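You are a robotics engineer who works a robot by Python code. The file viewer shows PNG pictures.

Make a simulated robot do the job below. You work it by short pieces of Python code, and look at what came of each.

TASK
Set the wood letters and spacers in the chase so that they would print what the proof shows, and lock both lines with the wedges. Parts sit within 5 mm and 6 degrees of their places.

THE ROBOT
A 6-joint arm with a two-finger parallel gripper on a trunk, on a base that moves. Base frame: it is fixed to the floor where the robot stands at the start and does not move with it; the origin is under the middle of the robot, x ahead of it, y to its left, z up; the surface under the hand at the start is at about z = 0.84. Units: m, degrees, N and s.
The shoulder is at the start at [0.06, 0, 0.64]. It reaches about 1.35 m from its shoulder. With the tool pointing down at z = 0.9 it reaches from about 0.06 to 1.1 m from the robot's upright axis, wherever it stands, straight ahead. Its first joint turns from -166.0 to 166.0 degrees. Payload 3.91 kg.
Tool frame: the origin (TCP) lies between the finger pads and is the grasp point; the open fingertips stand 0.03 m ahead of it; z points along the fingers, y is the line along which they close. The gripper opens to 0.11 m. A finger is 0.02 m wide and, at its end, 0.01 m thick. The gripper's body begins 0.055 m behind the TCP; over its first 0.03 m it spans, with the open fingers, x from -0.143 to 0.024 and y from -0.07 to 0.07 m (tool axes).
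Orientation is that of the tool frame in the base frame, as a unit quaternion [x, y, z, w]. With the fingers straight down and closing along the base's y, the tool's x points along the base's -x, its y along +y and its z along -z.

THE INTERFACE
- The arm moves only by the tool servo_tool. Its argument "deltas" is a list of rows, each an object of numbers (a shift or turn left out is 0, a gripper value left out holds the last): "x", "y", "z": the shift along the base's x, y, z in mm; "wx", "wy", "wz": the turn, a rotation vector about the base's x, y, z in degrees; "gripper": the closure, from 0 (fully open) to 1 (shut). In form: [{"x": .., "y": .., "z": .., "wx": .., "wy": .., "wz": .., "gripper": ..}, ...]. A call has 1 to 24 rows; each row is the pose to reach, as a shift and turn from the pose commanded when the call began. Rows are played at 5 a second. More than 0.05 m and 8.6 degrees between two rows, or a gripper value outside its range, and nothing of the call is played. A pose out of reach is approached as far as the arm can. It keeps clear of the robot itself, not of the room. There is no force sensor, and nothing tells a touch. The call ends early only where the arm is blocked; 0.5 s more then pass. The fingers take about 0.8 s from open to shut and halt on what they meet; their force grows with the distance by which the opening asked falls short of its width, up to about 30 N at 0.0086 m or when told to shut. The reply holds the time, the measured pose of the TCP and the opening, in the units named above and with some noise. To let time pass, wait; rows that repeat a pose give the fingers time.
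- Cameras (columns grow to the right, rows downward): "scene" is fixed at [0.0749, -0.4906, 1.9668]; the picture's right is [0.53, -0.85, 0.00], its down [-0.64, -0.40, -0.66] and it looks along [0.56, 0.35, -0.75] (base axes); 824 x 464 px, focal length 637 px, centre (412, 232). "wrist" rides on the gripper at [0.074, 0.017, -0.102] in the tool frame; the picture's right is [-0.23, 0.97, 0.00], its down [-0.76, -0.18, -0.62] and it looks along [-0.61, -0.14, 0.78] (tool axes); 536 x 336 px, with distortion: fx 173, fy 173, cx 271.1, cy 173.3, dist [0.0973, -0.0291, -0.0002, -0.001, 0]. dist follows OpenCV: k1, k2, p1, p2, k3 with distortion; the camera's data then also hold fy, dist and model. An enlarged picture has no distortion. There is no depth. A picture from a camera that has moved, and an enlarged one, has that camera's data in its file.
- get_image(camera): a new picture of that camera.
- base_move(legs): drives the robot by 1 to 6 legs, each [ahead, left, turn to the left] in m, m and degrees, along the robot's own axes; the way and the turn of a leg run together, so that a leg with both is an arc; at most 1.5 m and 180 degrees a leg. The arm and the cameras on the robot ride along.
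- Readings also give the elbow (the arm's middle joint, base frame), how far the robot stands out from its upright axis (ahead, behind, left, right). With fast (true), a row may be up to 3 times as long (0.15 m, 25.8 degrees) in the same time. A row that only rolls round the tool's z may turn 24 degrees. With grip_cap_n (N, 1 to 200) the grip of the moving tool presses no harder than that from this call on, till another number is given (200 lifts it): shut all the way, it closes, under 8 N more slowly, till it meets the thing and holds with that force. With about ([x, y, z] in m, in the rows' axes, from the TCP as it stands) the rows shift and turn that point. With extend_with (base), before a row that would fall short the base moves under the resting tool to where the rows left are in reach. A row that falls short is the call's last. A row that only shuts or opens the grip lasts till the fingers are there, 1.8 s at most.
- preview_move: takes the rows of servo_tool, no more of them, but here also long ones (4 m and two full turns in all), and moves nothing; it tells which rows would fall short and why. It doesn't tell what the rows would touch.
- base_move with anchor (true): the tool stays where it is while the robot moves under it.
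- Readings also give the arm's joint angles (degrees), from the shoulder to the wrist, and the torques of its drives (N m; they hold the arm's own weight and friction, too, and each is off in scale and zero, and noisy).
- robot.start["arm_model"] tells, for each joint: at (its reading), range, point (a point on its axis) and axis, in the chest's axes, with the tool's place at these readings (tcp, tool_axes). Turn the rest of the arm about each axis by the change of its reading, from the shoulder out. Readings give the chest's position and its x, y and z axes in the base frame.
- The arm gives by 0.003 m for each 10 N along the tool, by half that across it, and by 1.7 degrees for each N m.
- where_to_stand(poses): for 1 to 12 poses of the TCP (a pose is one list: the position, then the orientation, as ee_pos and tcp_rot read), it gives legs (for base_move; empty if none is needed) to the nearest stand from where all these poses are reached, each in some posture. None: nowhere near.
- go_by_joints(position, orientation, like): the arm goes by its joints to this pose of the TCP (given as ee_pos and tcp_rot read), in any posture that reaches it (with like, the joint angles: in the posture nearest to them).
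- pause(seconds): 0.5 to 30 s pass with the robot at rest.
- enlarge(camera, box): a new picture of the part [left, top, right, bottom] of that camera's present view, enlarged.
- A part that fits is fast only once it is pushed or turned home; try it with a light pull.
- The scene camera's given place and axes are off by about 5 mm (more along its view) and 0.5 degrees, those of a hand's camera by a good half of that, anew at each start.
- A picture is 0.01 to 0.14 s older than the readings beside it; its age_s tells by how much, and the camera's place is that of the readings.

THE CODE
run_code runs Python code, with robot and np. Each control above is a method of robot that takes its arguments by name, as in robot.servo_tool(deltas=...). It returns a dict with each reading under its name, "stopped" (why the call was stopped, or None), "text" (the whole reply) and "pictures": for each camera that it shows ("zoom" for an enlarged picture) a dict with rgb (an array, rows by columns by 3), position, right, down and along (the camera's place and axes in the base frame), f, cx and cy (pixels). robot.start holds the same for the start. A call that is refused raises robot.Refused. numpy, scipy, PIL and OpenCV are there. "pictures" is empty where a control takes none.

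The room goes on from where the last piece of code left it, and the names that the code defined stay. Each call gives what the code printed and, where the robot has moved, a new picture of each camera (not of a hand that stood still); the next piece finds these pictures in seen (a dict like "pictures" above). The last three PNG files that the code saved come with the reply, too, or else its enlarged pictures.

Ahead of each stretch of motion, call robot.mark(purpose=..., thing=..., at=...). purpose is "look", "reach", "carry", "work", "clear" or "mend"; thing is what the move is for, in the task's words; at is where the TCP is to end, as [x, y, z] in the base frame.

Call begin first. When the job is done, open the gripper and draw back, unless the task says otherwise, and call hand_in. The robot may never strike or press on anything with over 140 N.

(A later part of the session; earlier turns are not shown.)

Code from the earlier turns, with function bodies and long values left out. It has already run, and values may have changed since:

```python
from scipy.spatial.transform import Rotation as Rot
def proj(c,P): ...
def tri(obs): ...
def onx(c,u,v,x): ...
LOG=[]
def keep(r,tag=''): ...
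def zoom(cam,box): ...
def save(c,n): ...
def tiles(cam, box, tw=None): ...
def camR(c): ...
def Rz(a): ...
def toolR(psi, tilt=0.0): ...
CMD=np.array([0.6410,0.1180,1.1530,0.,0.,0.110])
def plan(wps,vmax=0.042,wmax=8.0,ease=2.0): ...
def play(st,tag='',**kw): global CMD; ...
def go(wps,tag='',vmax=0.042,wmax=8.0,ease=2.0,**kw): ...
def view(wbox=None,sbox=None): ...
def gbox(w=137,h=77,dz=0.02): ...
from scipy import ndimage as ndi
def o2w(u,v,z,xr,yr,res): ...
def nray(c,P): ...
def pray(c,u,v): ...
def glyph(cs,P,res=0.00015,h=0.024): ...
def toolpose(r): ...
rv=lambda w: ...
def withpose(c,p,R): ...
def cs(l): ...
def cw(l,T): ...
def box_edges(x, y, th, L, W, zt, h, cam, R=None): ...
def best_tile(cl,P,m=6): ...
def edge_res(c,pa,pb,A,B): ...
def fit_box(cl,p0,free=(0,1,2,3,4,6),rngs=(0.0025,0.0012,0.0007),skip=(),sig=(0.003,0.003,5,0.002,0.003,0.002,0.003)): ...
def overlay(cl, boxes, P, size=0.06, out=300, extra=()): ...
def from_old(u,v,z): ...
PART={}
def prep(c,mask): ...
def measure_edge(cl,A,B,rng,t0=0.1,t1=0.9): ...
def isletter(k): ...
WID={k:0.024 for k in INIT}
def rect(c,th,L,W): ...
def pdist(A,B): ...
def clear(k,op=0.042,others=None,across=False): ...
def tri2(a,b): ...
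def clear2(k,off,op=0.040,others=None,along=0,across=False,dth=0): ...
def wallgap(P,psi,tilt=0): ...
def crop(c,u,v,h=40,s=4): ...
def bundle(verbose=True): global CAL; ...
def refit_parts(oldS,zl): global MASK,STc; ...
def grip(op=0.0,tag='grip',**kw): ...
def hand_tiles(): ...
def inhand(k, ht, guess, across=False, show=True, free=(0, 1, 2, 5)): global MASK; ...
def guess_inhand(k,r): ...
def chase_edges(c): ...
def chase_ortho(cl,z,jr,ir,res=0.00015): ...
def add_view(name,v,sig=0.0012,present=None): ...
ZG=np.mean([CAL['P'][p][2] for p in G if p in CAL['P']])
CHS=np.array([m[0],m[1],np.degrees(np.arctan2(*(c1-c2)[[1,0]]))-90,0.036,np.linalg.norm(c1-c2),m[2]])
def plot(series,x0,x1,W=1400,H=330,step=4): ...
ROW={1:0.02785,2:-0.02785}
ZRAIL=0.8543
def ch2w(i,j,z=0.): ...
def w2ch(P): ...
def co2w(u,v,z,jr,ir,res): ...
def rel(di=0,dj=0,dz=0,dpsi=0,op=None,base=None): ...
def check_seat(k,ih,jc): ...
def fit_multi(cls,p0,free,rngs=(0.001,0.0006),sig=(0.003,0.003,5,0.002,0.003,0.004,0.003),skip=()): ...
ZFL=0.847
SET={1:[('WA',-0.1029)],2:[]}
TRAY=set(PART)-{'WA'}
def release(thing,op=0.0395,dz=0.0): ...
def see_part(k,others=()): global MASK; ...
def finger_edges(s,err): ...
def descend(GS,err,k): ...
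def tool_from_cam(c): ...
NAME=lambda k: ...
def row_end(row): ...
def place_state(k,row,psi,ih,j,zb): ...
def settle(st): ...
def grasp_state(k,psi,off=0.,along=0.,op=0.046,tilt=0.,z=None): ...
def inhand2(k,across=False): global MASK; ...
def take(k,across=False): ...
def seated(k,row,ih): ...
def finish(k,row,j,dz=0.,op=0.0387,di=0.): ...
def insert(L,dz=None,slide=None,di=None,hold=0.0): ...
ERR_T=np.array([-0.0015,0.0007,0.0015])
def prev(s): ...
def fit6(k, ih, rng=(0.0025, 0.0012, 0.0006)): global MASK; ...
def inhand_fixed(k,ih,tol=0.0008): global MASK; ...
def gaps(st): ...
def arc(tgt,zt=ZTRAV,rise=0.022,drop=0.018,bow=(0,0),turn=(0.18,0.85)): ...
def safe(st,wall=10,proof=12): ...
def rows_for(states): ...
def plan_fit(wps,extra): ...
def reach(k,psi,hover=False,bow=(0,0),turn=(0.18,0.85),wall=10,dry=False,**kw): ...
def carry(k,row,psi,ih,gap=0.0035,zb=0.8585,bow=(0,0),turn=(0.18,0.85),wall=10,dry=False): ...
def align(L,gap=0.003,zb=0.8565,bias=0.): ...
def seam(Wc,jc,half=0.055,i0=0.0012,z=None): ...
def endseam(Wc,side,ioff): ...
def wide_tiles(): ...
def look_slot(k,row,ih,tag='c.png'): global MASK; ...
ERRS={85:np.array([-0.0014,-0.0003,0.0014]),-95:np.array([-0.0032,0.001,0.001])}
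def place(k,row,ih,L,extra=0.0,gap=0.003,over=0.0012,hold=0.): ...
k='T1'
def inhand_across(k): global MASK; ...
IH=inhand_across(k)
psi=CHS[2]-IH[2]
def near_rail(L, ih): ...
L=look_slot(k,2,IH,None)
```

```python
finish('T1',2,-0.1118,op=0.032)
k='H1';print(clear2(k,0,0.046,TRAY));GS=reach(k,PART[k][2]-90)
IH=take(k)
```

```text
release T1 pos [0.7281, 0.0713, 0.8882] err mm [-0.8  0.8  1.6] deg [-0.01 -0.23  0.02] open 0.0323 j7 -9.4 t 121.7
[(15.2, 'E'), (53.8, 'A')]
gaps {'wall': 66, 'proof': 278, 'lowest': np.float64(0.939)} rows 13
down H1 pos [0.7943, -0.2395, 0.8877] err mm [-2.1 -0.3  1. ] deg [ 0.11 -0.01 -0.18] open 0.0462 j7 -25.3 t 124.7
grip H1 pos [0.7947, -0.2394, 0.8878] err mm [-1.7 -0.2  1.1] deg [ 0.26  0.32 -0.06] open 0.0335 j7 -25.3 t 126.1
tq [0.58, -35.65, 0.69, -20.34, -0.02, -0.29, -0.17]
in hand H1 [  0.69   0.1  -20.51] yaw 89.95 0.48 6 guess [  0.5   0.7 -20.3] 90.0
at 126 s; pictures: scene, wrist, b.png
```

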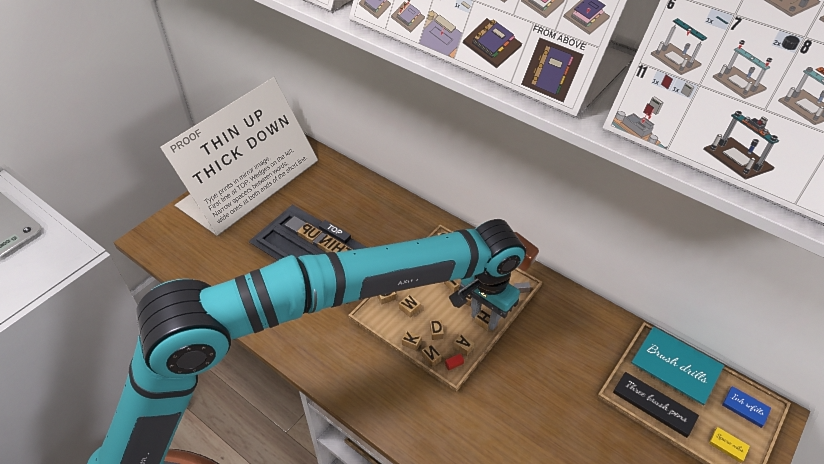

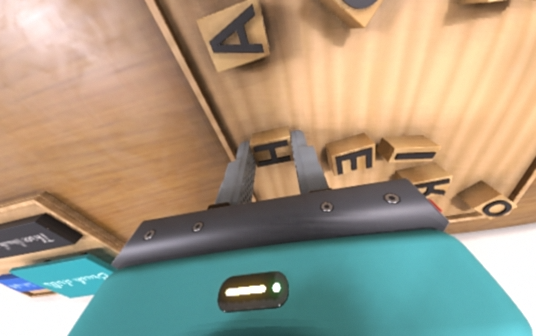

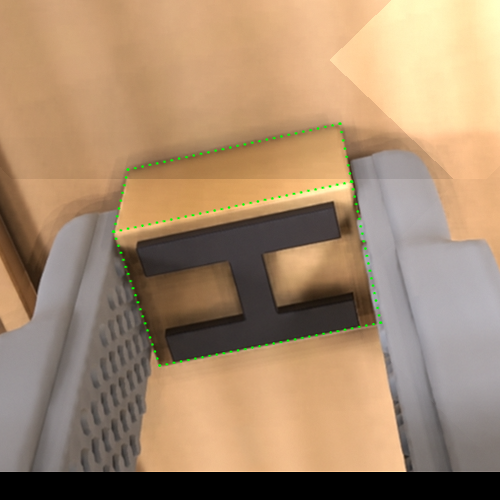

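```python
ERR_C=ERRS[85]
psi=CHS[2]+90-(IH[2]-90)
r=carry(k,2,psi,IH,gap=0.004)
L=look_slot(k,2,IH)
```

```text
gaps {'wall': 66, 'proof': 191, 'lowest': np.float64(0.95)} rows 17
over slot H1 pos [0.7272, 0.1007, 0.9004] err mm [-2.6  1.2  2.8] deg [0.01 0.32 0.18] open 0.0335 j7 -97.1 t 129.9
slip [0.8  0.36 0.11] 0.75 3
seam off 1.56 mm, yaw -0.11 deg, n 20/20, j -130..-31
end seam -1 [-0.64 -0.58]
  prev T1 i -0.55 j -111.88 (thought -111.80) yaw -0.0 0.23 4
di 2.52 yaw 0.27 gap 3.72 j -84.08 joff -0.08 bottom 860.1 err [-3.8 -0.4  3. ] tq [0.71, -22.23, 1.09, -20.78, 0.29, -0.19, -0.22]
at 130 s; pictures: scene, wrist, c.png
```

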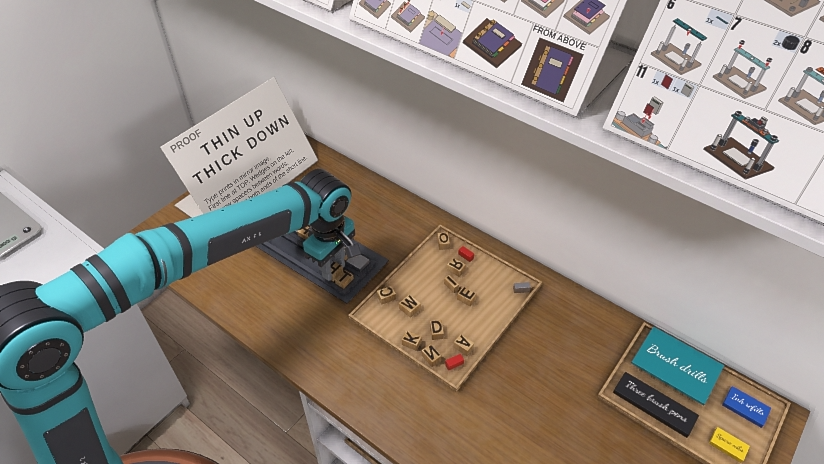

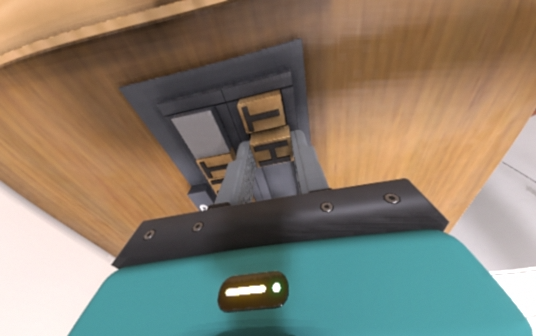

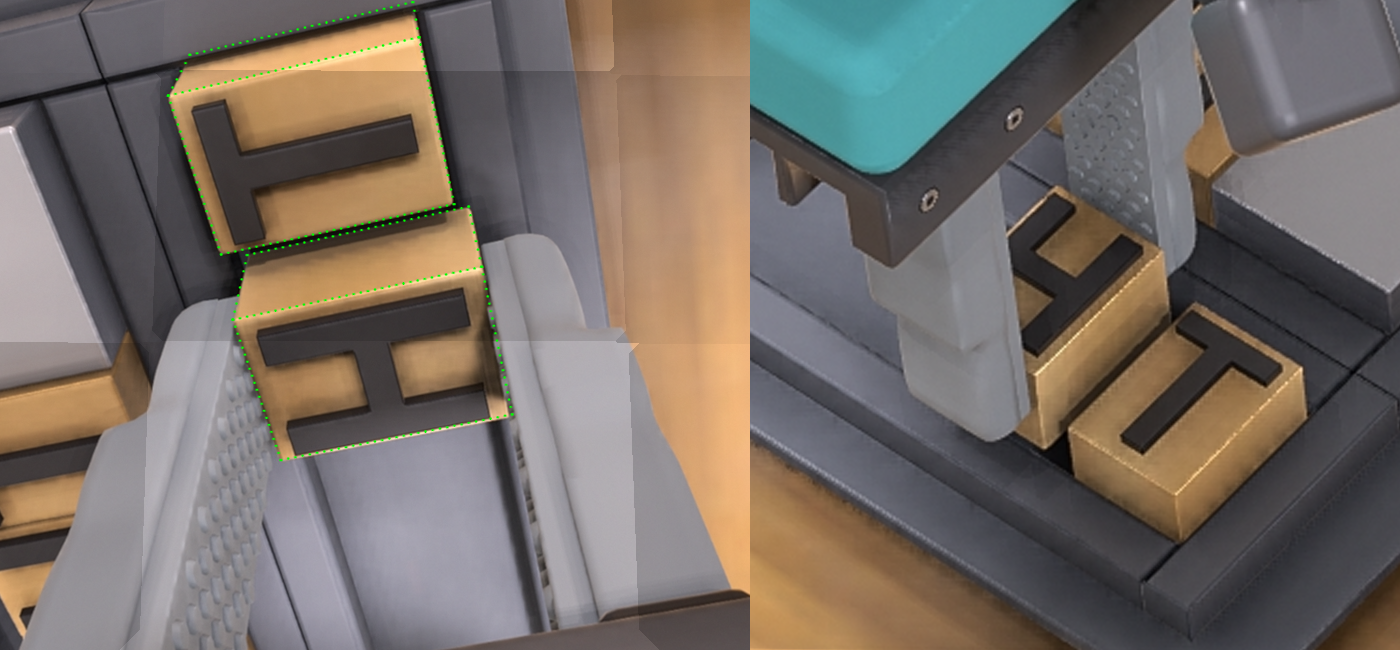

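```python
L2=place(k,2,IH,L)
```

```text
align pos [0.73, 0.1002, 0.8963] err mm [-2.3  1.6  2.3] deg [0.01 0.32 0.18] open 0.0335 j7 -97.0 t 130.5
slip [0.8  0.38 0.12] 0.91 4
seam off 1.71 mm, yaw -0.14 deg, n 21/30, j -130..-31
end seam -1 [-0.72 -0.67]
  prev T1 i -0.46 j -111.82 (thought -111.80) yaw 0.1 0.26 3
di -0.52 yaw 0.25 gap 3.23 j -84.57 joff -0.02 bottom 856.4 err [-3.3 -0.2  2.9] tq [1.11, -21.86, 0.73, -21.22, 0.15, -0.19, -0.26]
insert pos [0.7301, 0.0963, 0.8873] err mm [-1.3  2.1  2.6] deg [0.17 0.32 0.18] open 0.0335 j7 -97.5 t 132.2
slip [-0.09  0.41  0.05] 1.03 4
seam off 1.99 mm, yaw -0.17 deg, n 17/18, j -127..-34
end seam -1 [-0.43 -0.39]
  prev T1 i -0.34 j -112.20 (thought -111.80) yaw 0.0 0.61 4
di -0.23 yaw 0.29 gap 0.38 j -87.42 joff -0.40 bottom 846.2 err [-2.9  1.3  2. ] tq [1.43, -21.52, 0.93, -20.23, -0.33, -0.48, -0.17]
at 132 s; pictures: scene, wrist, c.png
```

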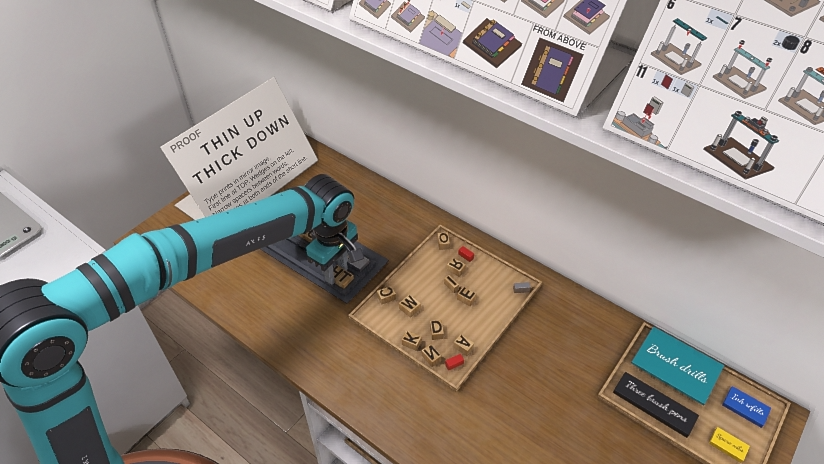

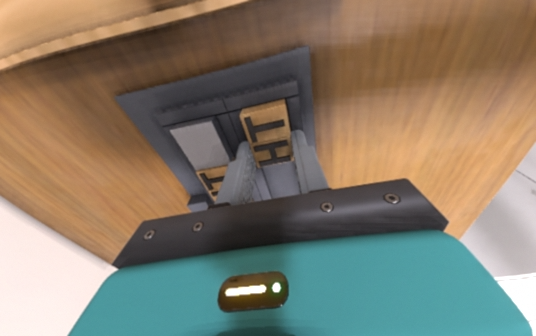

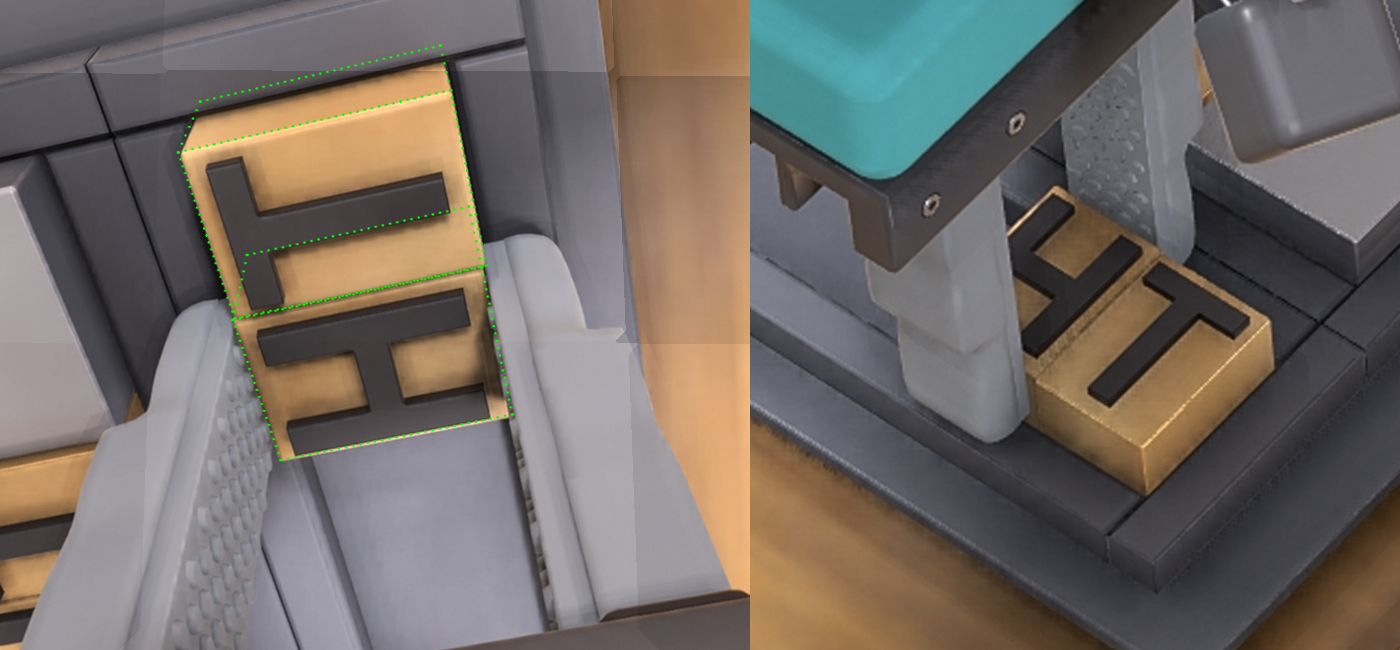

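```python
finish('H1',2,-0.0877,op=0.0395)
k='I1';print(clear2(k,0,0.025,TRAY,across=True));GS=reach(k,PART[k][2],op=0.025)
r=grip(0,'grip '+k);TRAY.discard(k)
IH=inhand_across(k)
```

```text
release H1 pos [0.7305, 0.0937, 0.8874] err mm [-0.9 -0.5  2.7] deg [-0.4   0.1   0.18] open 0.0392 j7 -97.3 t 132.8
[(21.9, 'E'), (8.9, 'R')]
gaps {'wall': 106, 'proof': 195, 'lowest': np.float64(0.939)} rows 12
down I1 pos [0.8419, -0.1348, 0.8865] err mm [-1.  -1.  -0.2] deg [-0.16  0.03  0.15] open 0.0258 j7 -96.1 t 135.6
grip I1 pos [0.842, -0.1356, 0.887] err mm [-0.9 -1.8  0.3] deg [-0.03 -0.16 -0.01] open 0.0132 j7 -95.9 t 136.7
in hand I1 [  2.02   0.07 -21.53] yaw 0.61 1.4 8 guess [  2.6   1.2 -19.9] 0.0
at 137 s; pictures: scene, wrist, b.png
```

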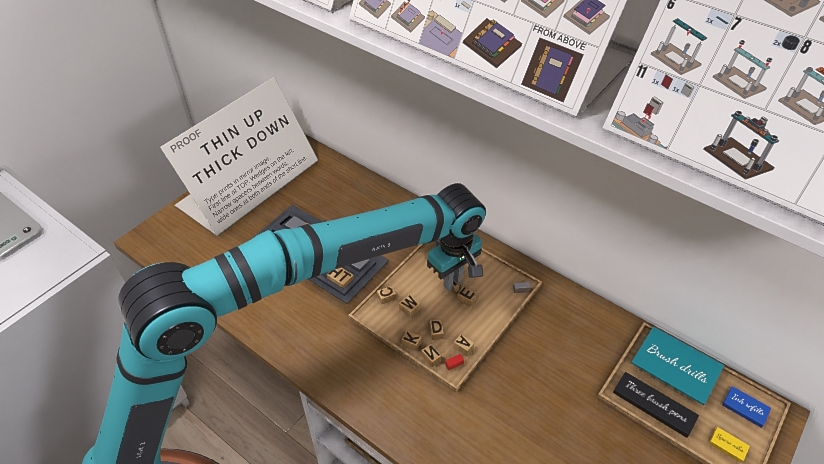

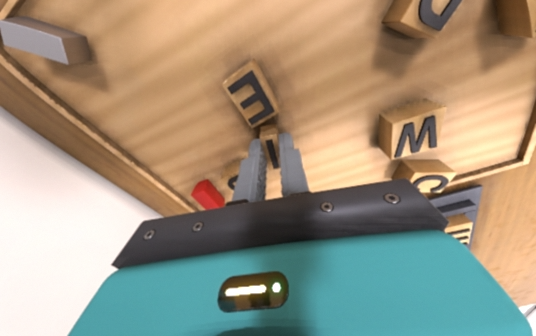

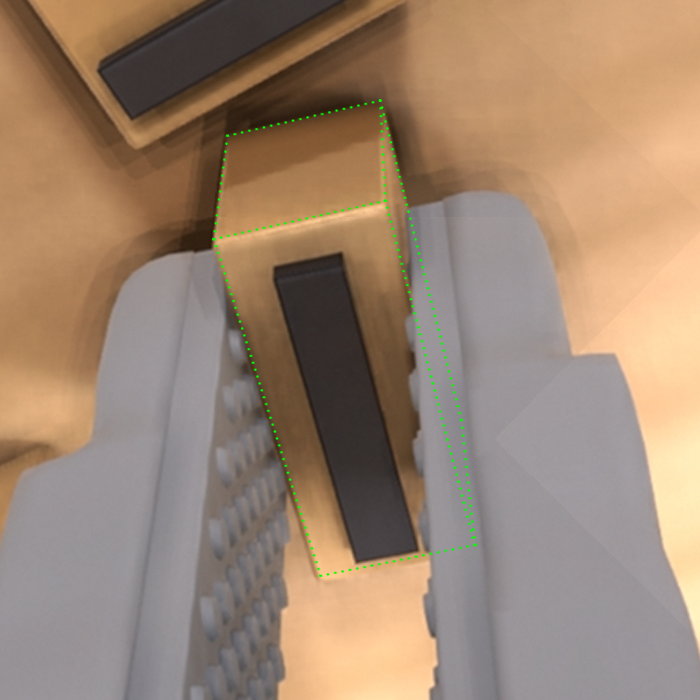

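```python
cl=cw(hand_tiles(),(np.zeros(3),np.diag([-1.,1,-1])));MASK=True
for z in(-0.0215,-0.0208,-0.020):
    p0=IH.copy();p0[5]=z;p0[0]+=-(z+0.0215)*0.5
    q,e,n=fit_box(cl,p0,free=(0,),rngs=(0.0008,0.0005));print(z,q[0],e,n)
    if z==-0.0208: IH2=q
MASK=False;IH=IH2;IH[2]=0.3
ERRS[-4]=np.array([-0.0029,0.0004,0.0014]);ERR_C=ERRS[-4]
psi=CHS[2]-IH[2]
r=carry(k,2,psi,IH,gap=0.0165)
L=look_slot(k,2,IH)
save(chase_ortho(L['Wc'],ZRAIL,(-0.11,-0.01),(-0.065,0.01),0.0001),'a.png')
```

```text
-0.0215 0.0020226576260234026 1.256719302676058 8
-0.0208 0.0017493284852863557 1.3474523169789836 8
-0.02 0.0014202695174088112 1.5402876974068391 8
gaps {'wall': 106, 'proof': 225, 'lowest': np.float64(0.95)} rows 14
over slot I1 pos [0.7309, 0.132, 0.9005] err mm [-1.   0.9  2.6] deg [ 0.11 -0.23 -0.04] open 0.0132 j7 -3.7 t 139.9
slip [-0.11  0.19  1.08] 0.95 4
seam off 1.53 mm, yaw -0.31 deg, n 12/13, j -104..1
  prev H1 i -0.58 j -89.64 (thought -87.70) yaw -0.3 1.02 3
  prev H1 i -0.55 j -86.94 (thought -87.70) yaw -0.4 0.67 3
  prev H1 i -0.55 j -85.65 (thought -87.70) yaw -0.2 0.6 2
di 0.62 yaw 0.25 gap 15.87 j -52.83 joff 0.76 bottom 859.2 err [-3.6 -0.2  2.1] tq [0.28, -21.71, 0.77, -20.94, 0.15, -0.37, -0.21]
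at 140 s; pictures: scene, wrist, c.png, a.png
```

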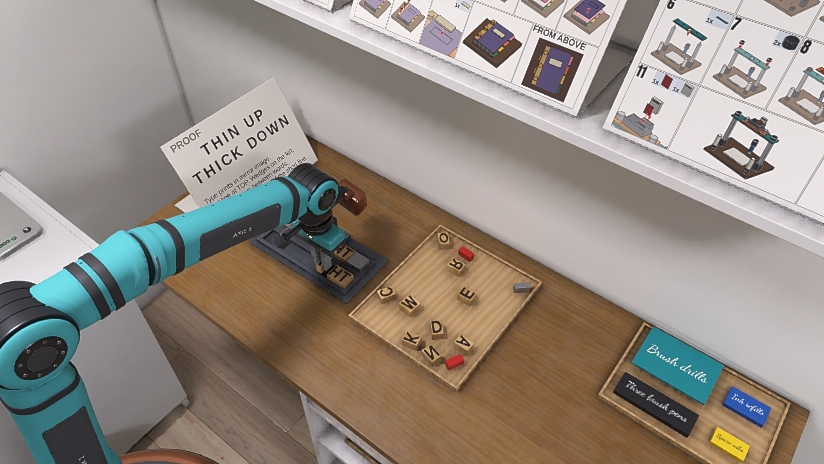

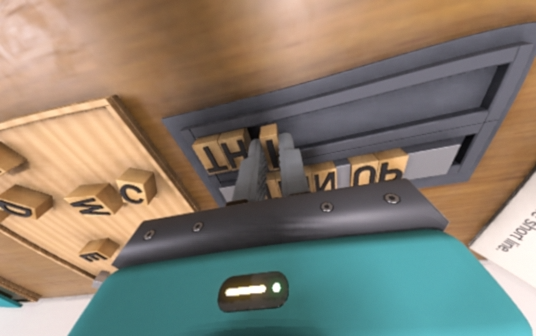

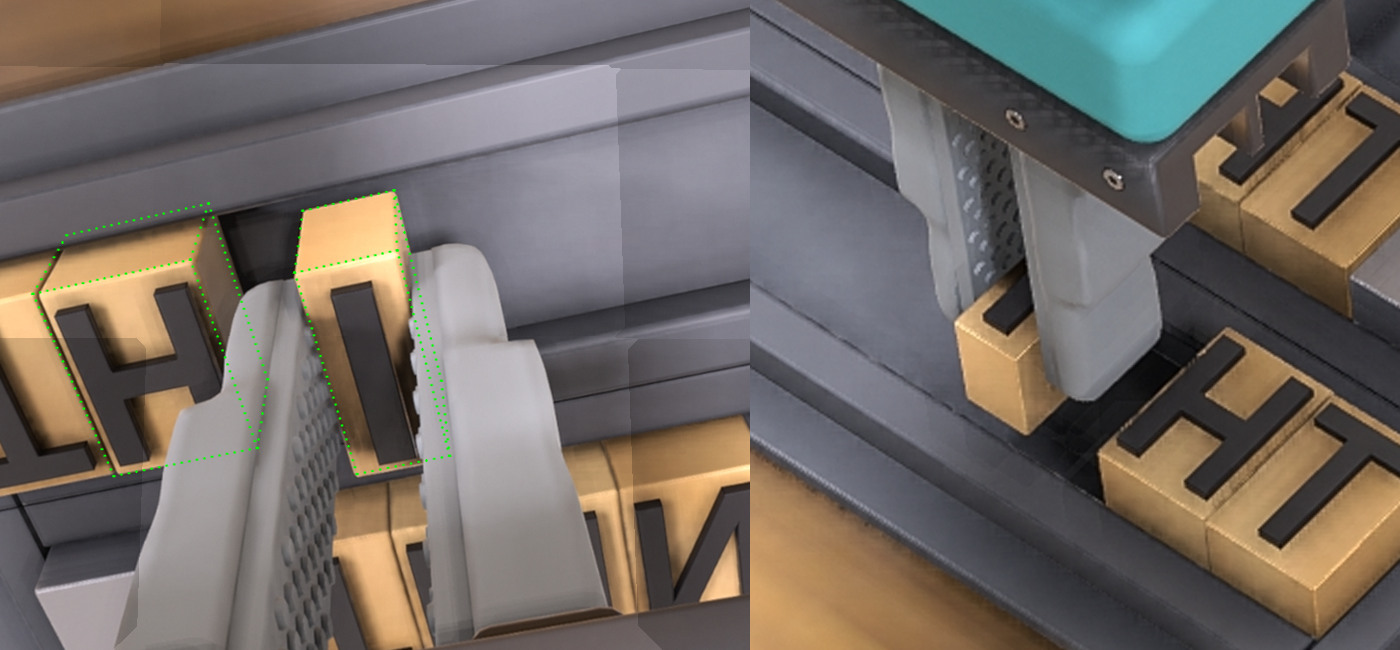

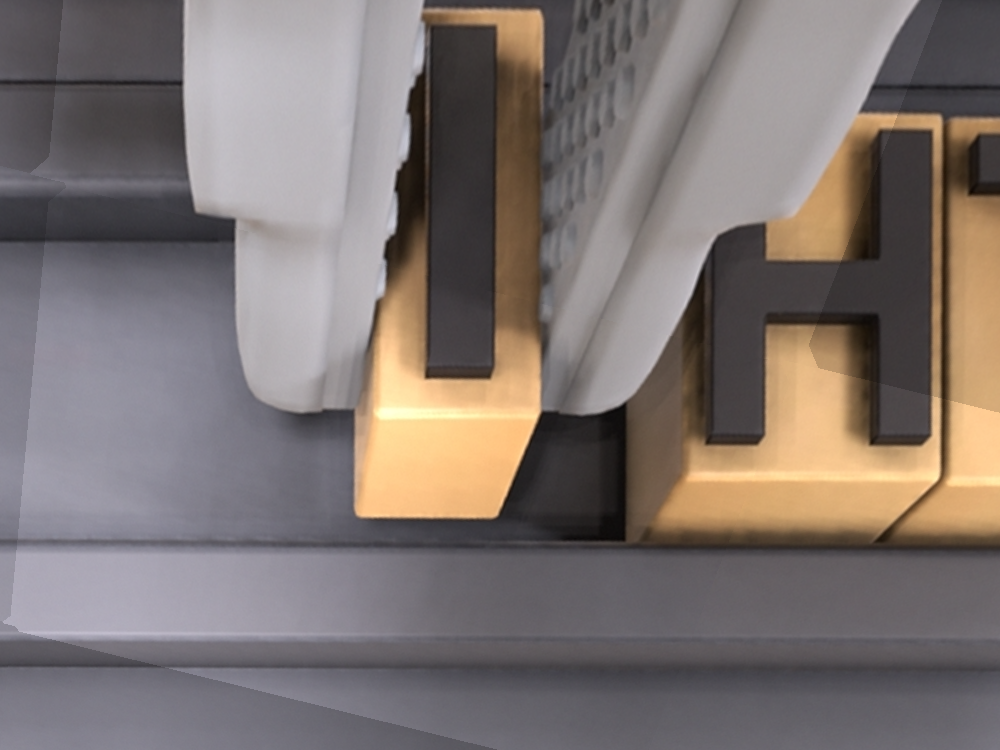

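```python
L['di']=0.0008
align(L,gap=0.0153);L=look_slot(k,2,IH,None)
save(chase_ortho(L['Wc'],ZRAIL,(-0.11,-0.01),(-0.065,0.01),0.0001),'a.png')
```

```text
align pos [0.7311, 0.1306, 0.898] err mm [-1.6  0.1  2.8] deg [ 0.11 -0.23 -0.04] open 0.0132 j7 -3.8 t 140.6
slip [-0.03  0.13  0.7 ] 1.04 4
seam off 2.03 mm, yaw -0.34 deg, n 13/13, j -105..0
  prev H1 i -0.73 j -89.65 (thought -87.70) yaw -0.3 0.65 2
  prev H1 i -0.69 j -87.64 (thought -87.70) yaw -0.3 0.63 2
  prev H1 i -0.69 j -85.64 (thought -87.70) yaw -0.7 0.67 2
di -0.32 yaw 0.34 gap 15.43 j -53.27 joff 0.06 bottom 857.0 err [-3.5 -0.1  2.6] tq [0.53, -21.98, 0.96, -20.91, 0.12, -0.38, -0.21]
at 141 s; pictures: scene, wrist, a.png
```

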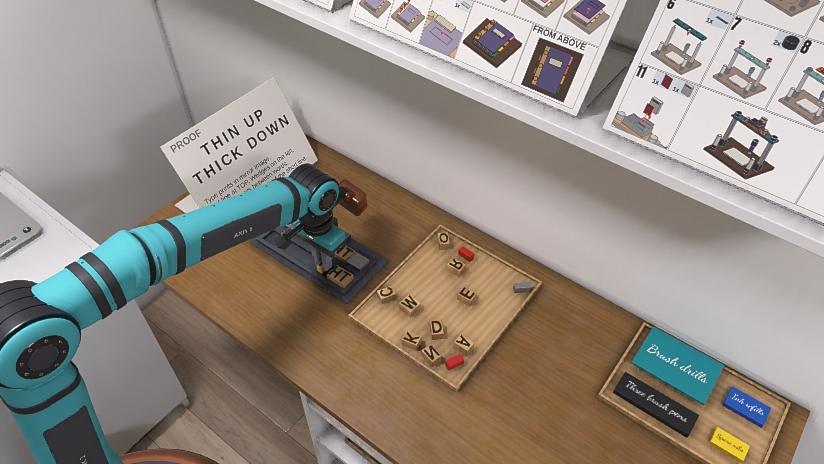

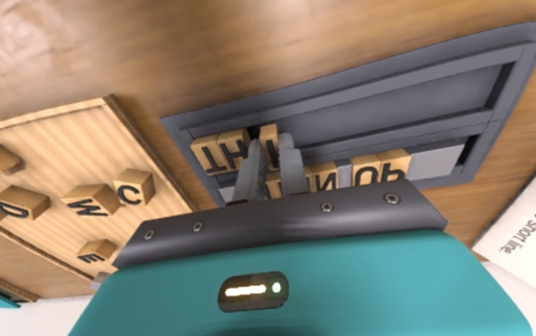

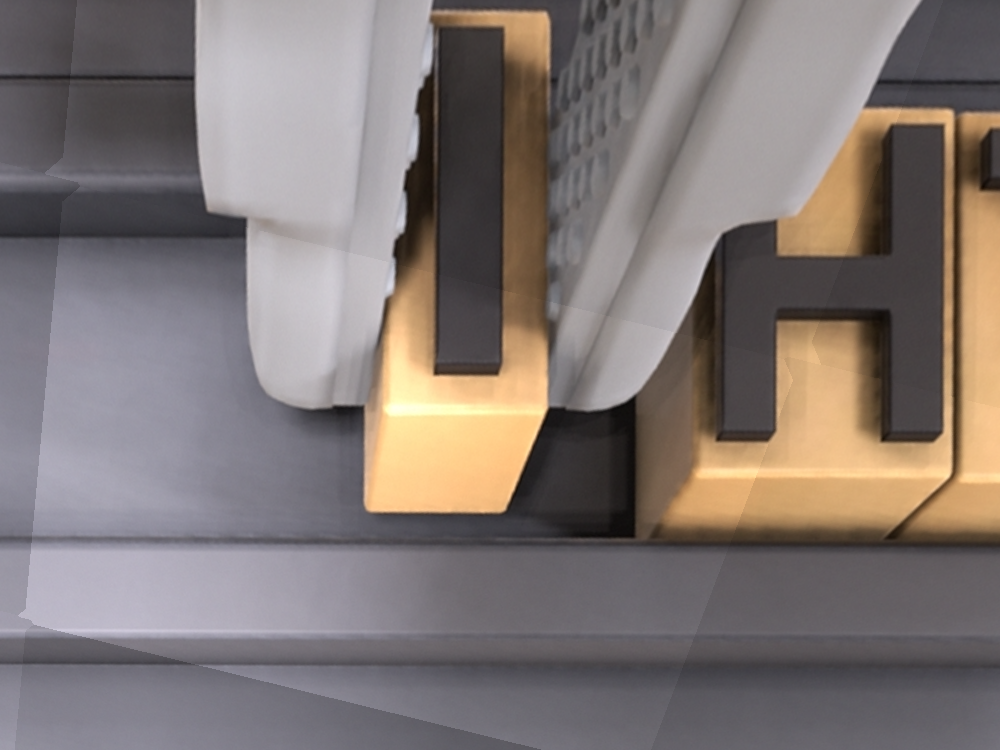

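```python
L['yaw']=0
r=play([rel(-0.00025,0,-0.0015),rel(-0.00025,0,-0.0045),rel(-0.00025,0,-0.008),rel(-0.00025,0,-0.0098)],'insert')
L2=look_slot(k,2,IH)
```

```text
insert pos [0.7306, 0.1315, 0.887] err mm [-1.8  1.   1.6] deg [ 0.11 -0.12 -0.04] open 0.0132 j7 -3.7 t 141.8
slip [-0.04  0.18  0.91] 1.05 4
seam off 0.70 mm, yaw -0.39 deg, n 19/19, j -104..1
  prev H1 i -0.52 j -87.59 (thought -87.70) yaw -0.2 0.97 3
  prev H1 i -0.52 j -87.66 (thought -87.70) yaw -0.0 1.07 3
  prev H1 i -0.55 j -86.81 (thought -87.70) yaw -0.1 1.03 4
di -0.49 yaw 0.37 gap 15.38 j -53.32 joff 0.89 bottom 846.0 err [-3.  -0.2  1.4] tq [0.68, -21.5, 0.99, -21.63, 0.17, -0.86, -0.2]
at 142 s; pictures: scene, wrist, c.png
```

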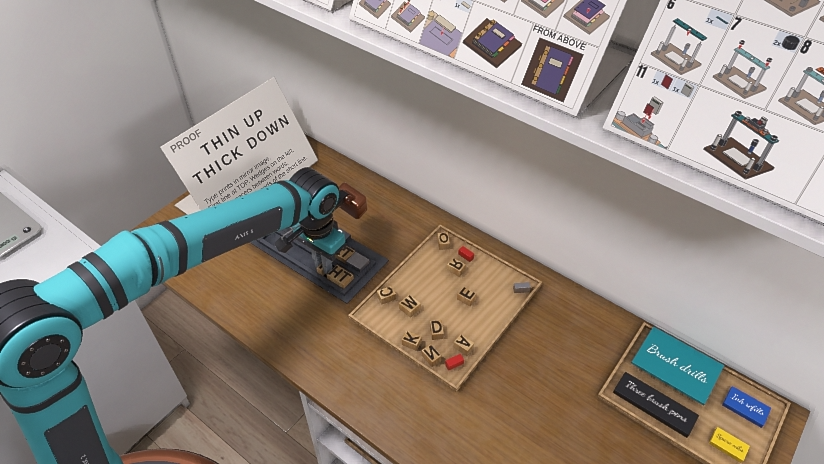

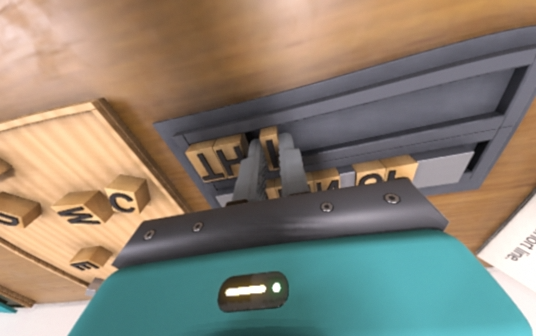

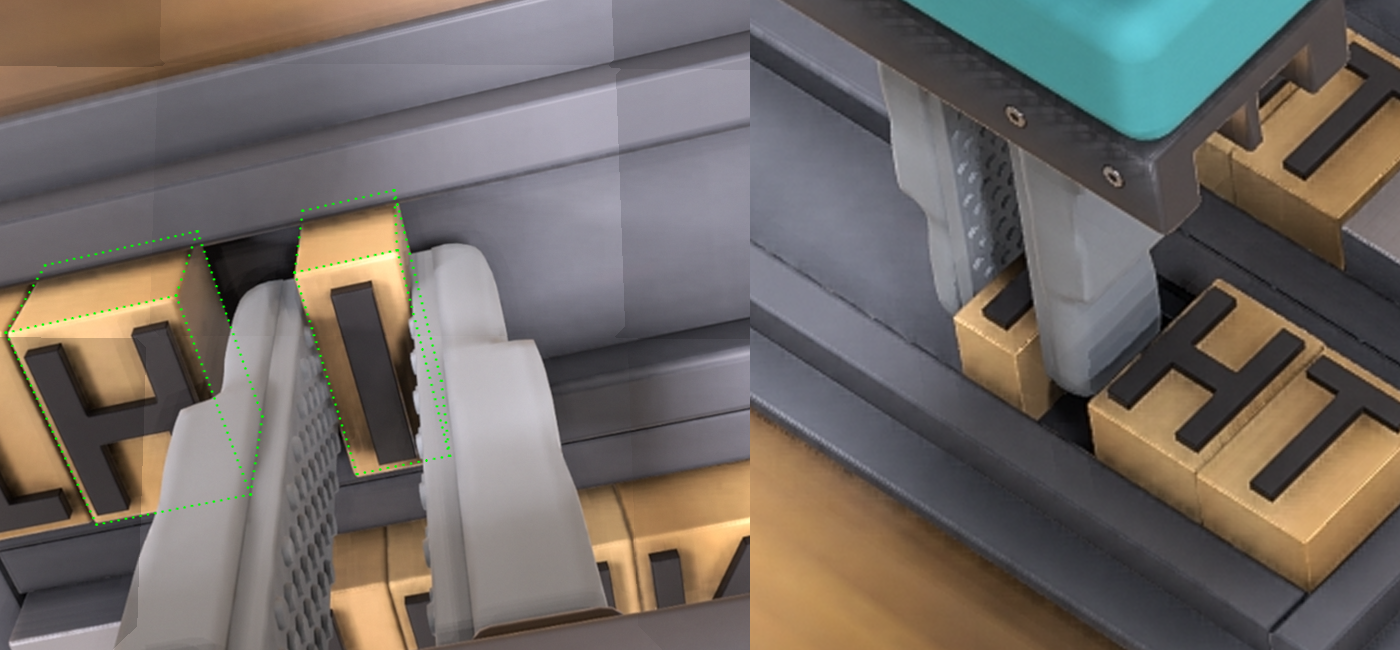

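```python
finish('I1',2,-0.0533,op=0.019)
k='C';print(PART[k][2],clear2(k,0,0.046,TRAY));GS=reach(k,PART[k][2]-90)
IH=take(k)
```

```text
release I1 pos [0.7303, 0.1314, 0.8867] err mm [-2.1  0.9  1.3] deg [ 0.    0.11 -0.04] open 0.019 j7 -3.8 t 142.3
-33.21123693344347 [(17.6, 'W'), (44.3, 'W')]
gaps {'wall': 149, 'proof': 226, 'lowest': np.float64(0.939)} rows 20
down C pos [0.7417, -0.0285, 0.8891] err mm [-1.5  0.8  2.4] deg [-0.05  0.1   0.08] open 0.0454 j7 101.4 t 146.7
grip C pos [0.7415, -0.0284, 0.8886] err mm [-1.7  0.9  1.9] deg [0.15 0.21 0.03] open 0.0331 j7 101.4 t 147.8
tq [0.24, -26.13, 0.94, -20.88, 0.0, -0.21, -0.13]
in hand C [  0.78   0.1  -21.16] yaw 90.23 0.48 6 guess [  0.3  -0.3 -21.4] 90.0
at 148 s; pictures: scene, wrist, b.png
```

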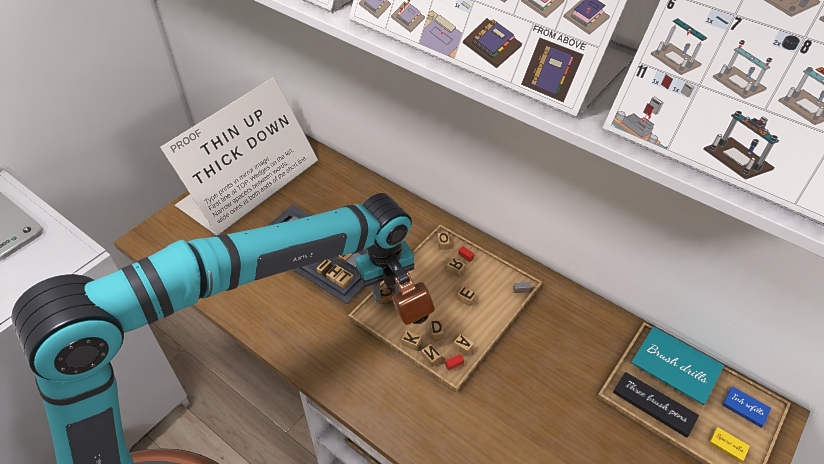

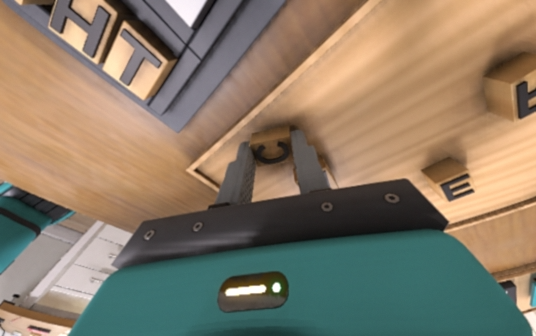

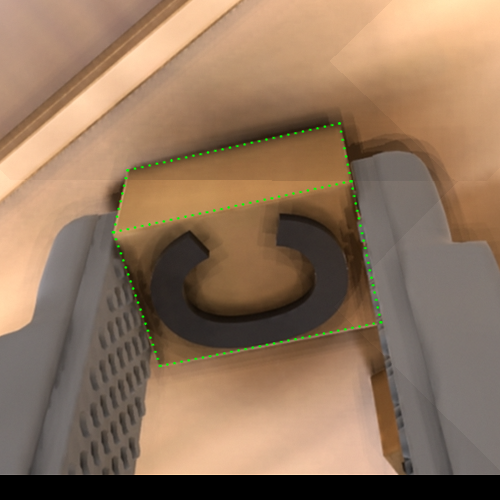

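```python
def glyph_ref(Wc,ioff,jc):
    out=[]
    for row in (1,2):
        for n,jn in SET[row]:
            if not isletter(n) or n not in CAL['P'] or abs(jn-jc)>0.1: continue
            a=np.radians(PART[n][2]);d=CAL['P'][n][:2]-PART[n][:2];u=d@[np.cos(a),np.sin(a)];v=d@[-np.sin(a),np.cos(a)]
            if n[0] in 'HINO': u=v=0
            P=ch2w(ROW[row]+ioff+u,jn+v,ZG);b=glyph(Wc,P,h=0.02)
            if b is not None and 0.85<b[2]/GA[n]<1.35:
                e=w2ch(b[1])-w2ch(P)
                if abs(e[0])<0.0012: out.append((n,round(e[0]*1e3,2),round(e[1]*1e3,2),round(b[2]/GA[n],2)))
    return out
GA=dict(O=207,P=236,T1=159,I1=122,N1=280,U=222,T2=164,H1=265,I2=124,C=186,W=321,D=259,H2=269,K=224,N2=281)
SET[1]=[('WA',-0.1038),('T2',-0.0718),('H2',-0.0479),('I2',-0.0289),('N1',-0.0100),('S1',0.0090),('U',0.0279),('P',0.0518),('WB',0.0837)]
ERR_C=ERRS[-95]
psi=CHS[2]-90-(IH[2]-90)
r=carry(k,2,psi,IH,gap=0.0045)
L=look_slot(k,2,IH);print(glyph_ref(L['Wc'],L['sm'][0],L['j']))
```

```text
gaps {'wall': 214, 'proof': 206, 'lowest': np.float64(0.951)} rows 9
over slot C pos [0.735, 0.1549, 0.9] err mm [-0.6  1.4  1.3] deg [ 0.25  0.07 -0.03] open 0.0331 j7 88.3 t 149.9
slip [ 0.02  0.42 -0.13] 1.32 4
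seam off 2.38 mm, yaw -0.15 deg, n 16/17, j -21..24
  prev I1 i 0.10 j -55.92 (thought -53.30) yaw -0.2 0.53 4
  prev I1 i -0.04 j -51.95 (thought -53.30) yaw -0.4 0.28 3
  prev I1 i 0.01 j -51.94 (thought -53.30) yaw -0.2 0.25 3
di 0.52 yaw 0.14 gap 7.64 j -26.66 joff -2.62 bottom 858.9 err [-3.4  4.1  1.4] tq [-0.07, -22.28, 0.79, -20.74, -0.07, -0.25, -0.12]
[('T2', np.float64(-0.41), np.float64(0.69), 1.13), ('H2', np.float64(-0.19), np.float64(0.66), 1.11), ('I2', np.float64(-0.01), np.float64(0.65), 1.13), ('N1', np.float64(0.01), np.float64(0.75), 1.15), ('U', np.float64(0.13), np.float64(0.76), 1.23), ('I1', np.float64(0.62), np.float64(2.03), 1.3)]
at 150 s; pictures: scene, wrist, c.png
```

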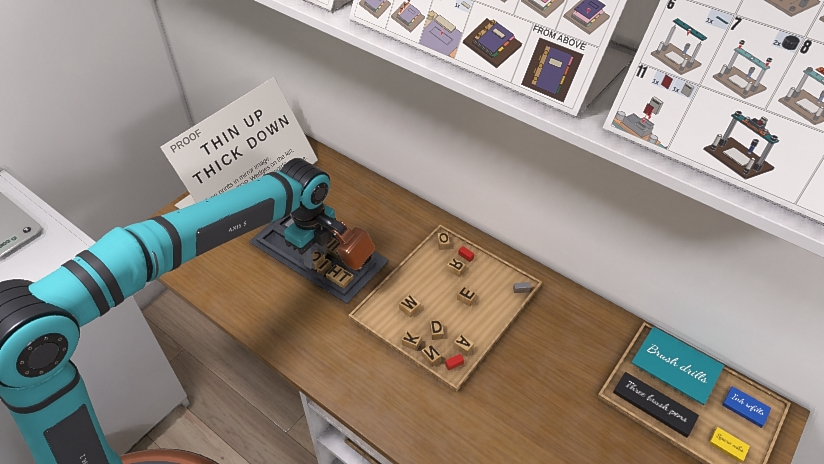

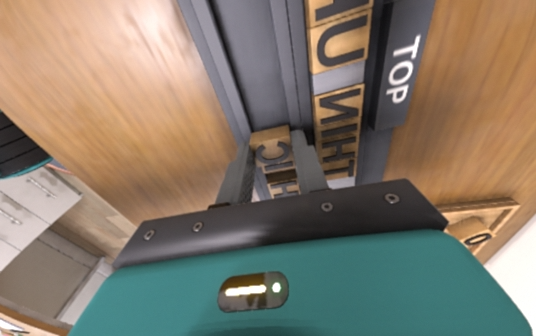

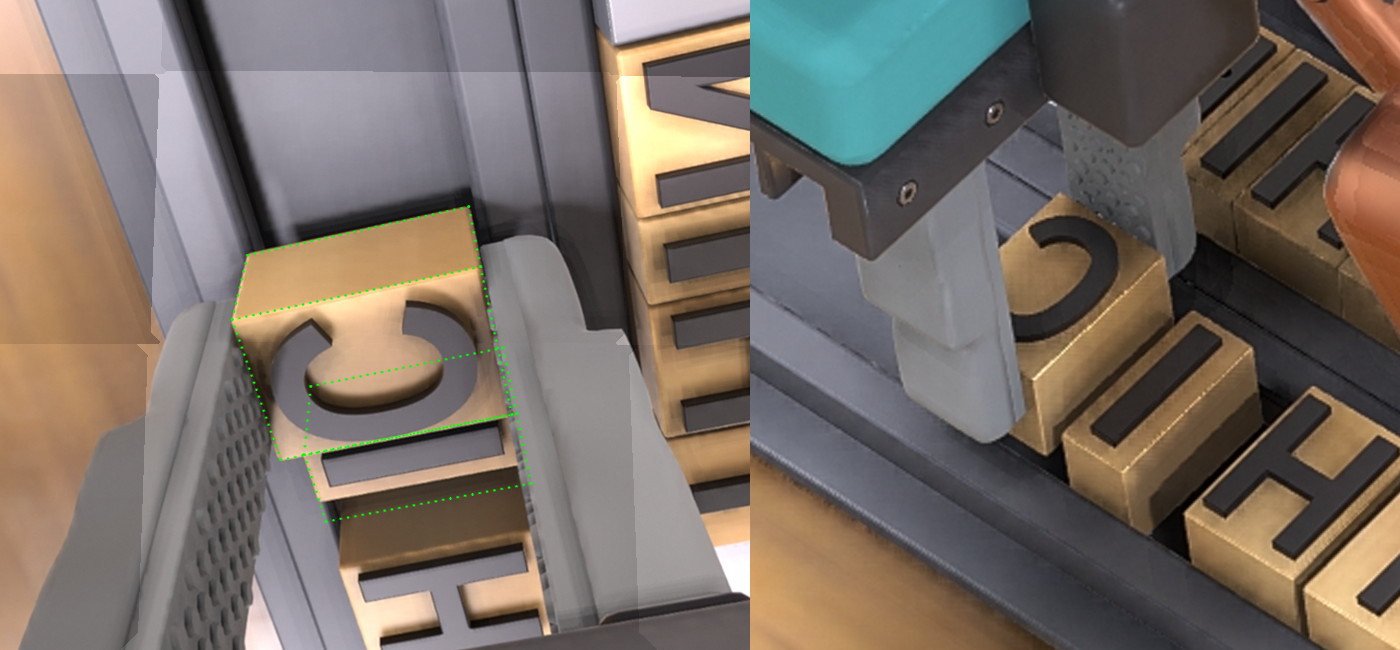

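```python
def look2(k,row,ih,tag='c.png'):
    wt=wide_tiles();Ta=toolpose(LOG[-1]);Tb=tool_from_cam(wt[0])
    T=((Ta[0]+Tb[0])/2,Rot.from_matrix([Ta[1],Tb[1]]).mean().as_matrix());Wc=cw(wt,T)
    q=inhand_fixed(k,ih)
    Pw=T[0]+T[1]@toolR(0,CMD[4]).T@np.array([q[0],q[1],q[5]]);ij=w2ch(Pw)
    sm=seam(Wc,ij[1]) or (0,0)
    Rm=Rot.from_matrix(T[1]@toolR(CMD[3],CMD[4]).T).as_rotvec(degrees=True)
    yaw=((q[2]+CMD[3]+Rm[2]-CHS[2]-sm[1])+45)%90-45
    di=ROW[row]-(ij[0]-sm[0]);g=glyph_ref(Wc,sm[0],ij[1]);print([(a,float(b),float(c)) for a,b,c,d in g])
    r1=[x[2] for x in g if x[0] in dict(SET[1])];es=endseam(Wc,1,sm[0]) if ij[1]>0.04 else []
    if len(es)==2 and abs(es[0]-es[1])<0.0006: print('end seam',np.round(np.array(es)*1e3,2));r1+=[np.mean(es)*1e3]
    joff=np.median(r1)/1e3 if r1 else 0.0
    j=ij[1]-joff;gap=j-row_end(row)-WID[k]/2
    err=T[0]-CMD[:3]-(ch2w(sm[0],joff)-ch2w(0,0))
    print('di %.2f yaw %.2f gap %.2f j %.2f joff %.2f bottom %.1f'%(di*1e3,yaw,gap*1e3,j*1e3,joff*1e3,(Pw[2]-q[6])*1e3),'err',(err*1e3).round(1),'tq',LOG[-1]['joint torques'])
    own=[Pw[0],Pw[1],q[2]+CMD[3]+Rm[2],q[3],q[4],Pw[2],q[6]]
    if tag:
        sv=cs(tiles('scene',gbox(dz=-0.01)))
        save(np.hstack([overlay(Wc,[own],Pw-[0,0,0.012],0.11,(750,650)),overlay(sv,[],Pw-[0,0.012,0.008],0.12,(650,650))]),tag)
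    return dict(ih=q,di=di,yaw=yaw,gap=gap,j=j,zb=Pw[2]-q[6],Wc=Wc,sm=sm,err=err)
def place(k,row,ih,L,extra=0.0,gap=0.003,over=0.0012,hold=0.,dzb=0.0001):
    if abs(L['di'])>0.0004:
        align(L,gap=min(gap,max(L['gap'],0.002))+hold);L=look2(k,row,ih,None)
        if abs(L['di'])>0.0007: print('still off');return L
    r=insert(L,slide=-(L['gap']+over+extra),dz=ZFL+dzb-L['zb'],hold=hold)
    return look2(k,row,ih)
SET[2]=[('T1',-0.1118),('H1',-0.0878),('I1',-0.0523)]
L=look2(k,2,IH,None)
L2=place(k,2,IH,L,extra=0.0165,dzb=0.0006)
```

```text
slip [-0.02  0.41 -0.24] 1.25 4
seam off 2.38 mm, yaw -0.15 deg, n 16/17, j -21..24
[('T2', -0.4, 0.68), ('H2', -0.16, 0.65), ('I2', -0.04, 0.65), ('N1', -0.01, 0.77), ('U', 0.13, 0.76)]
di 0.52 yaw 0.14 gap 3.34 j -29.96 joff 0.68 bottom 858.9 err [-3.7  0.8  1.4] tq [-0.07, -22.28, 0.79, -20.74, -0.07, -0.25, -0.12]
align pos [0.7354, 0.1535, 0.8977] err mm [-0.7  0.3  1.4] deg [ 0.25  0.07 -0.03] open 0.0331 j7 88.3 t 150.7
slip [-0.    0.42 -0.22] 1.16 4
seam off 2.17 mm, yaw -0.11 deg, n 16/17, j -22..23
[('T2', -0.23, 1.09), ('H2', -0.38, 0.87), ('I2', -0.2, 0.74), ('N1', -0.22, 0.76), ('U', -0.06, 0.48)]
di -0.55 yaw 0.11 gap 2.01 j -31.29 joff 0.76 bottom 856.5 err [-3.2 -0.2  1.3] tq [-0.33, -22.18, 0.86, -21.01, -0.02, -0.23, -0.13]
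insert pos [0.7328, 0.1337, 0.8899] err mm [-1.3  0.1  2.5] deg [ 0.33  0.15 -0.03] open 0.0331 j7 86.4 t 153.1
slip [0.14 0.43 0.18] 0.98 4
seam off 2.20 mm, yaw -0.18 deg, n 15/20, j -38..4
[('T2', -0.48, 0.95), ('H2', -0.25, 0.91), ('I2', 0.02, 0.75), ('N1', 0.07, 0.79)]
di -0.31 yaw 0.14 gap -16.97 j -50.27 joff 0.85 bottom 848.8 err [-2.8  0.4  2.5] tq [2.05, -21.38, 0.93, -20.66, -0.31, -0.37, -0.25]
at 153 s; pictures: scene, wrist, c.png
```

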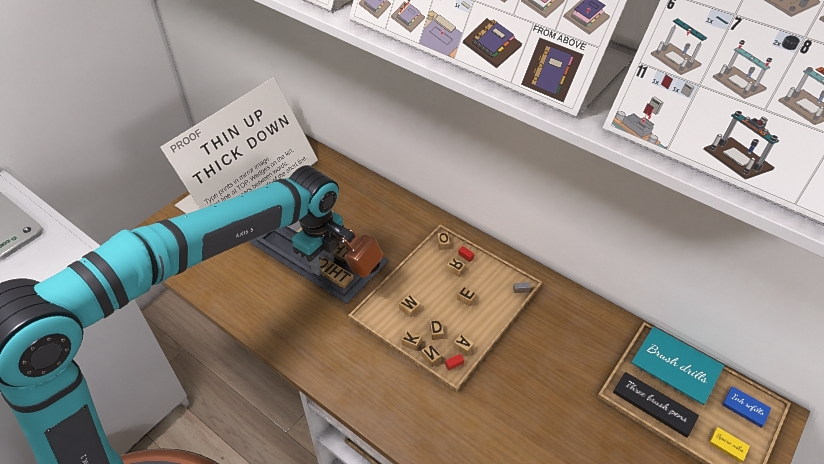

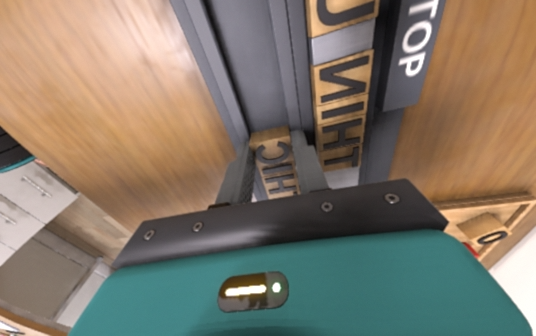

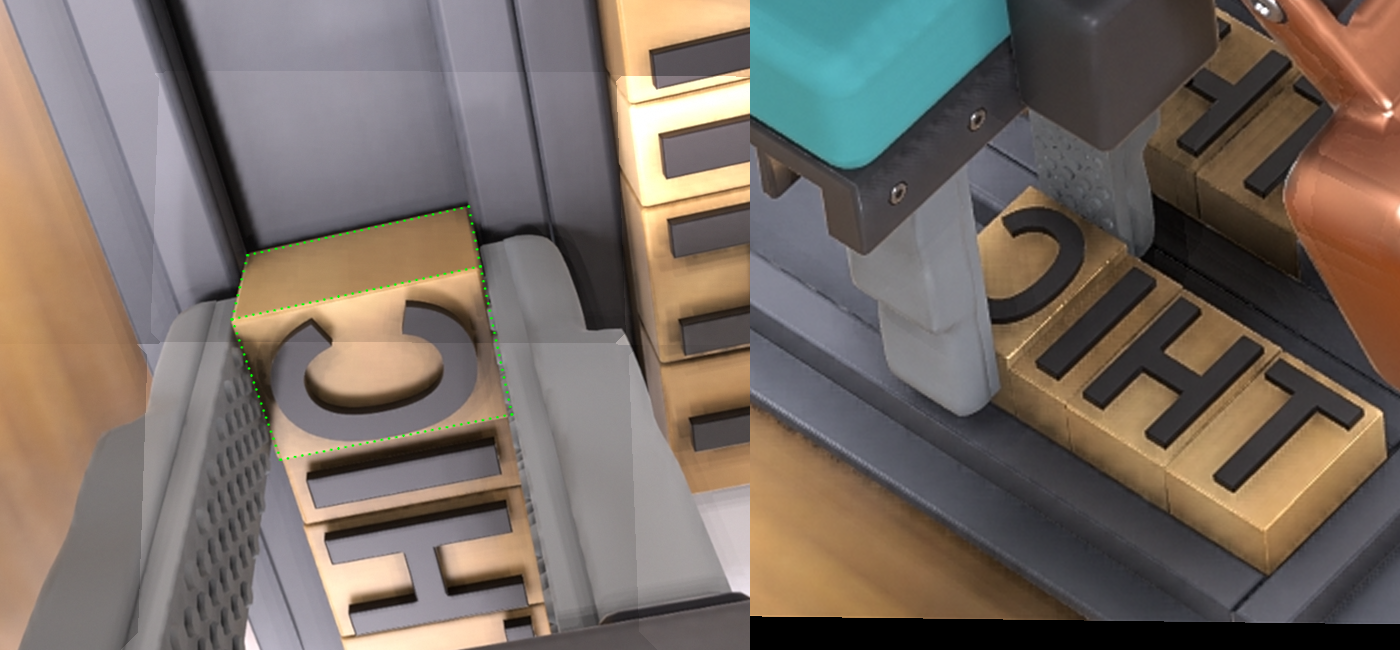

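```python
SET[2][-1]=('I1',-0.0688)
finish('C',2,-0.0499,op=0.0395,dz=-0.0013)
k='K';print(PART[k][2],clear2(k,0.003,0.044,TRAY,-0.001));GS=reach(k,PART[k][2]-90,hover=True,off=0.003,along=-0.001,op=0.044)
def hover_check(k,others):
    global MASK
    ht=tiles('wrist',[190,50,360,190]);Ta=toolpose(LOG[-1]);Tb=tool_from_cam(ht[0]);T=((Ta[0]+Tb[0])/2,Rot.from_matrix([Ta[1],Tb[1]]).mean().as_matrix());Wc=cw(ht,T);MASK=isletter(k);best=None
    for d0 in ((0,0),(.002,0),(-.002,0),(0,.002),(0,-.002)):
        p0=PART[k].copy();p0[:2]+=d0
        q,e,n=fit_box(Wc,p0,free=(0,1,2),rngs=(0.0018,0.001,0.0006),skip=('b','v') if k[0]=='Q' else ())
        if best is None or n-3*e>best[0]: best=(n-3*e,q,e,n)
    MASK=False;_,q,e,n=best
    d=(q-PART[k])[:3];err=T[0]-CMD[:3]-np.r_[d[:2],0]
    print('seen',k,(d*[1e3,1e3,1]).round(2),round(e,2),n,'-> hand error',(err*1e3).round(2))
    s=GS.copy();s[:2]+=ERR_T[:2]-err[:2];oth=[PART[o]+np.r_[d[:2],np.zeros(5)] for o in others]
    save(overlay(Wc,[q]+oth,[q[0],q[1],0.86],0.11,(900,700),extra=finger_edges(s,T[0]-CMD[:3])),'a.png');return err
err=hover_check(k,['N2'])
```

```text
release C pos [0.7335, 0.1346, 0.8894] err mm [-0.6  1.   3.3] deg [ 0.33  0.15 -0.03] open 0.039 j7 86.4 t 153.8
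-83.96263930853351 [(3.8, 'N2'), (42.4, 'W')]
gaps {'wall': 236, 'proof': 224, 'lowest': np.float64(0.952)} rows 14
hover K pos [0.6767, -0.1338, 0.9056] err mm [-0.3 -0.3  1.9] deg [-0.01  0.23 -0.08] open 0.0442 j7 141.6 t 157.2
seen K [ 0.54 -0.94  0.51] 0.18 3 -> hand error [-0.3  -0.38  2.22]
at 157 s; pictures: scene, wrist, a.png
```

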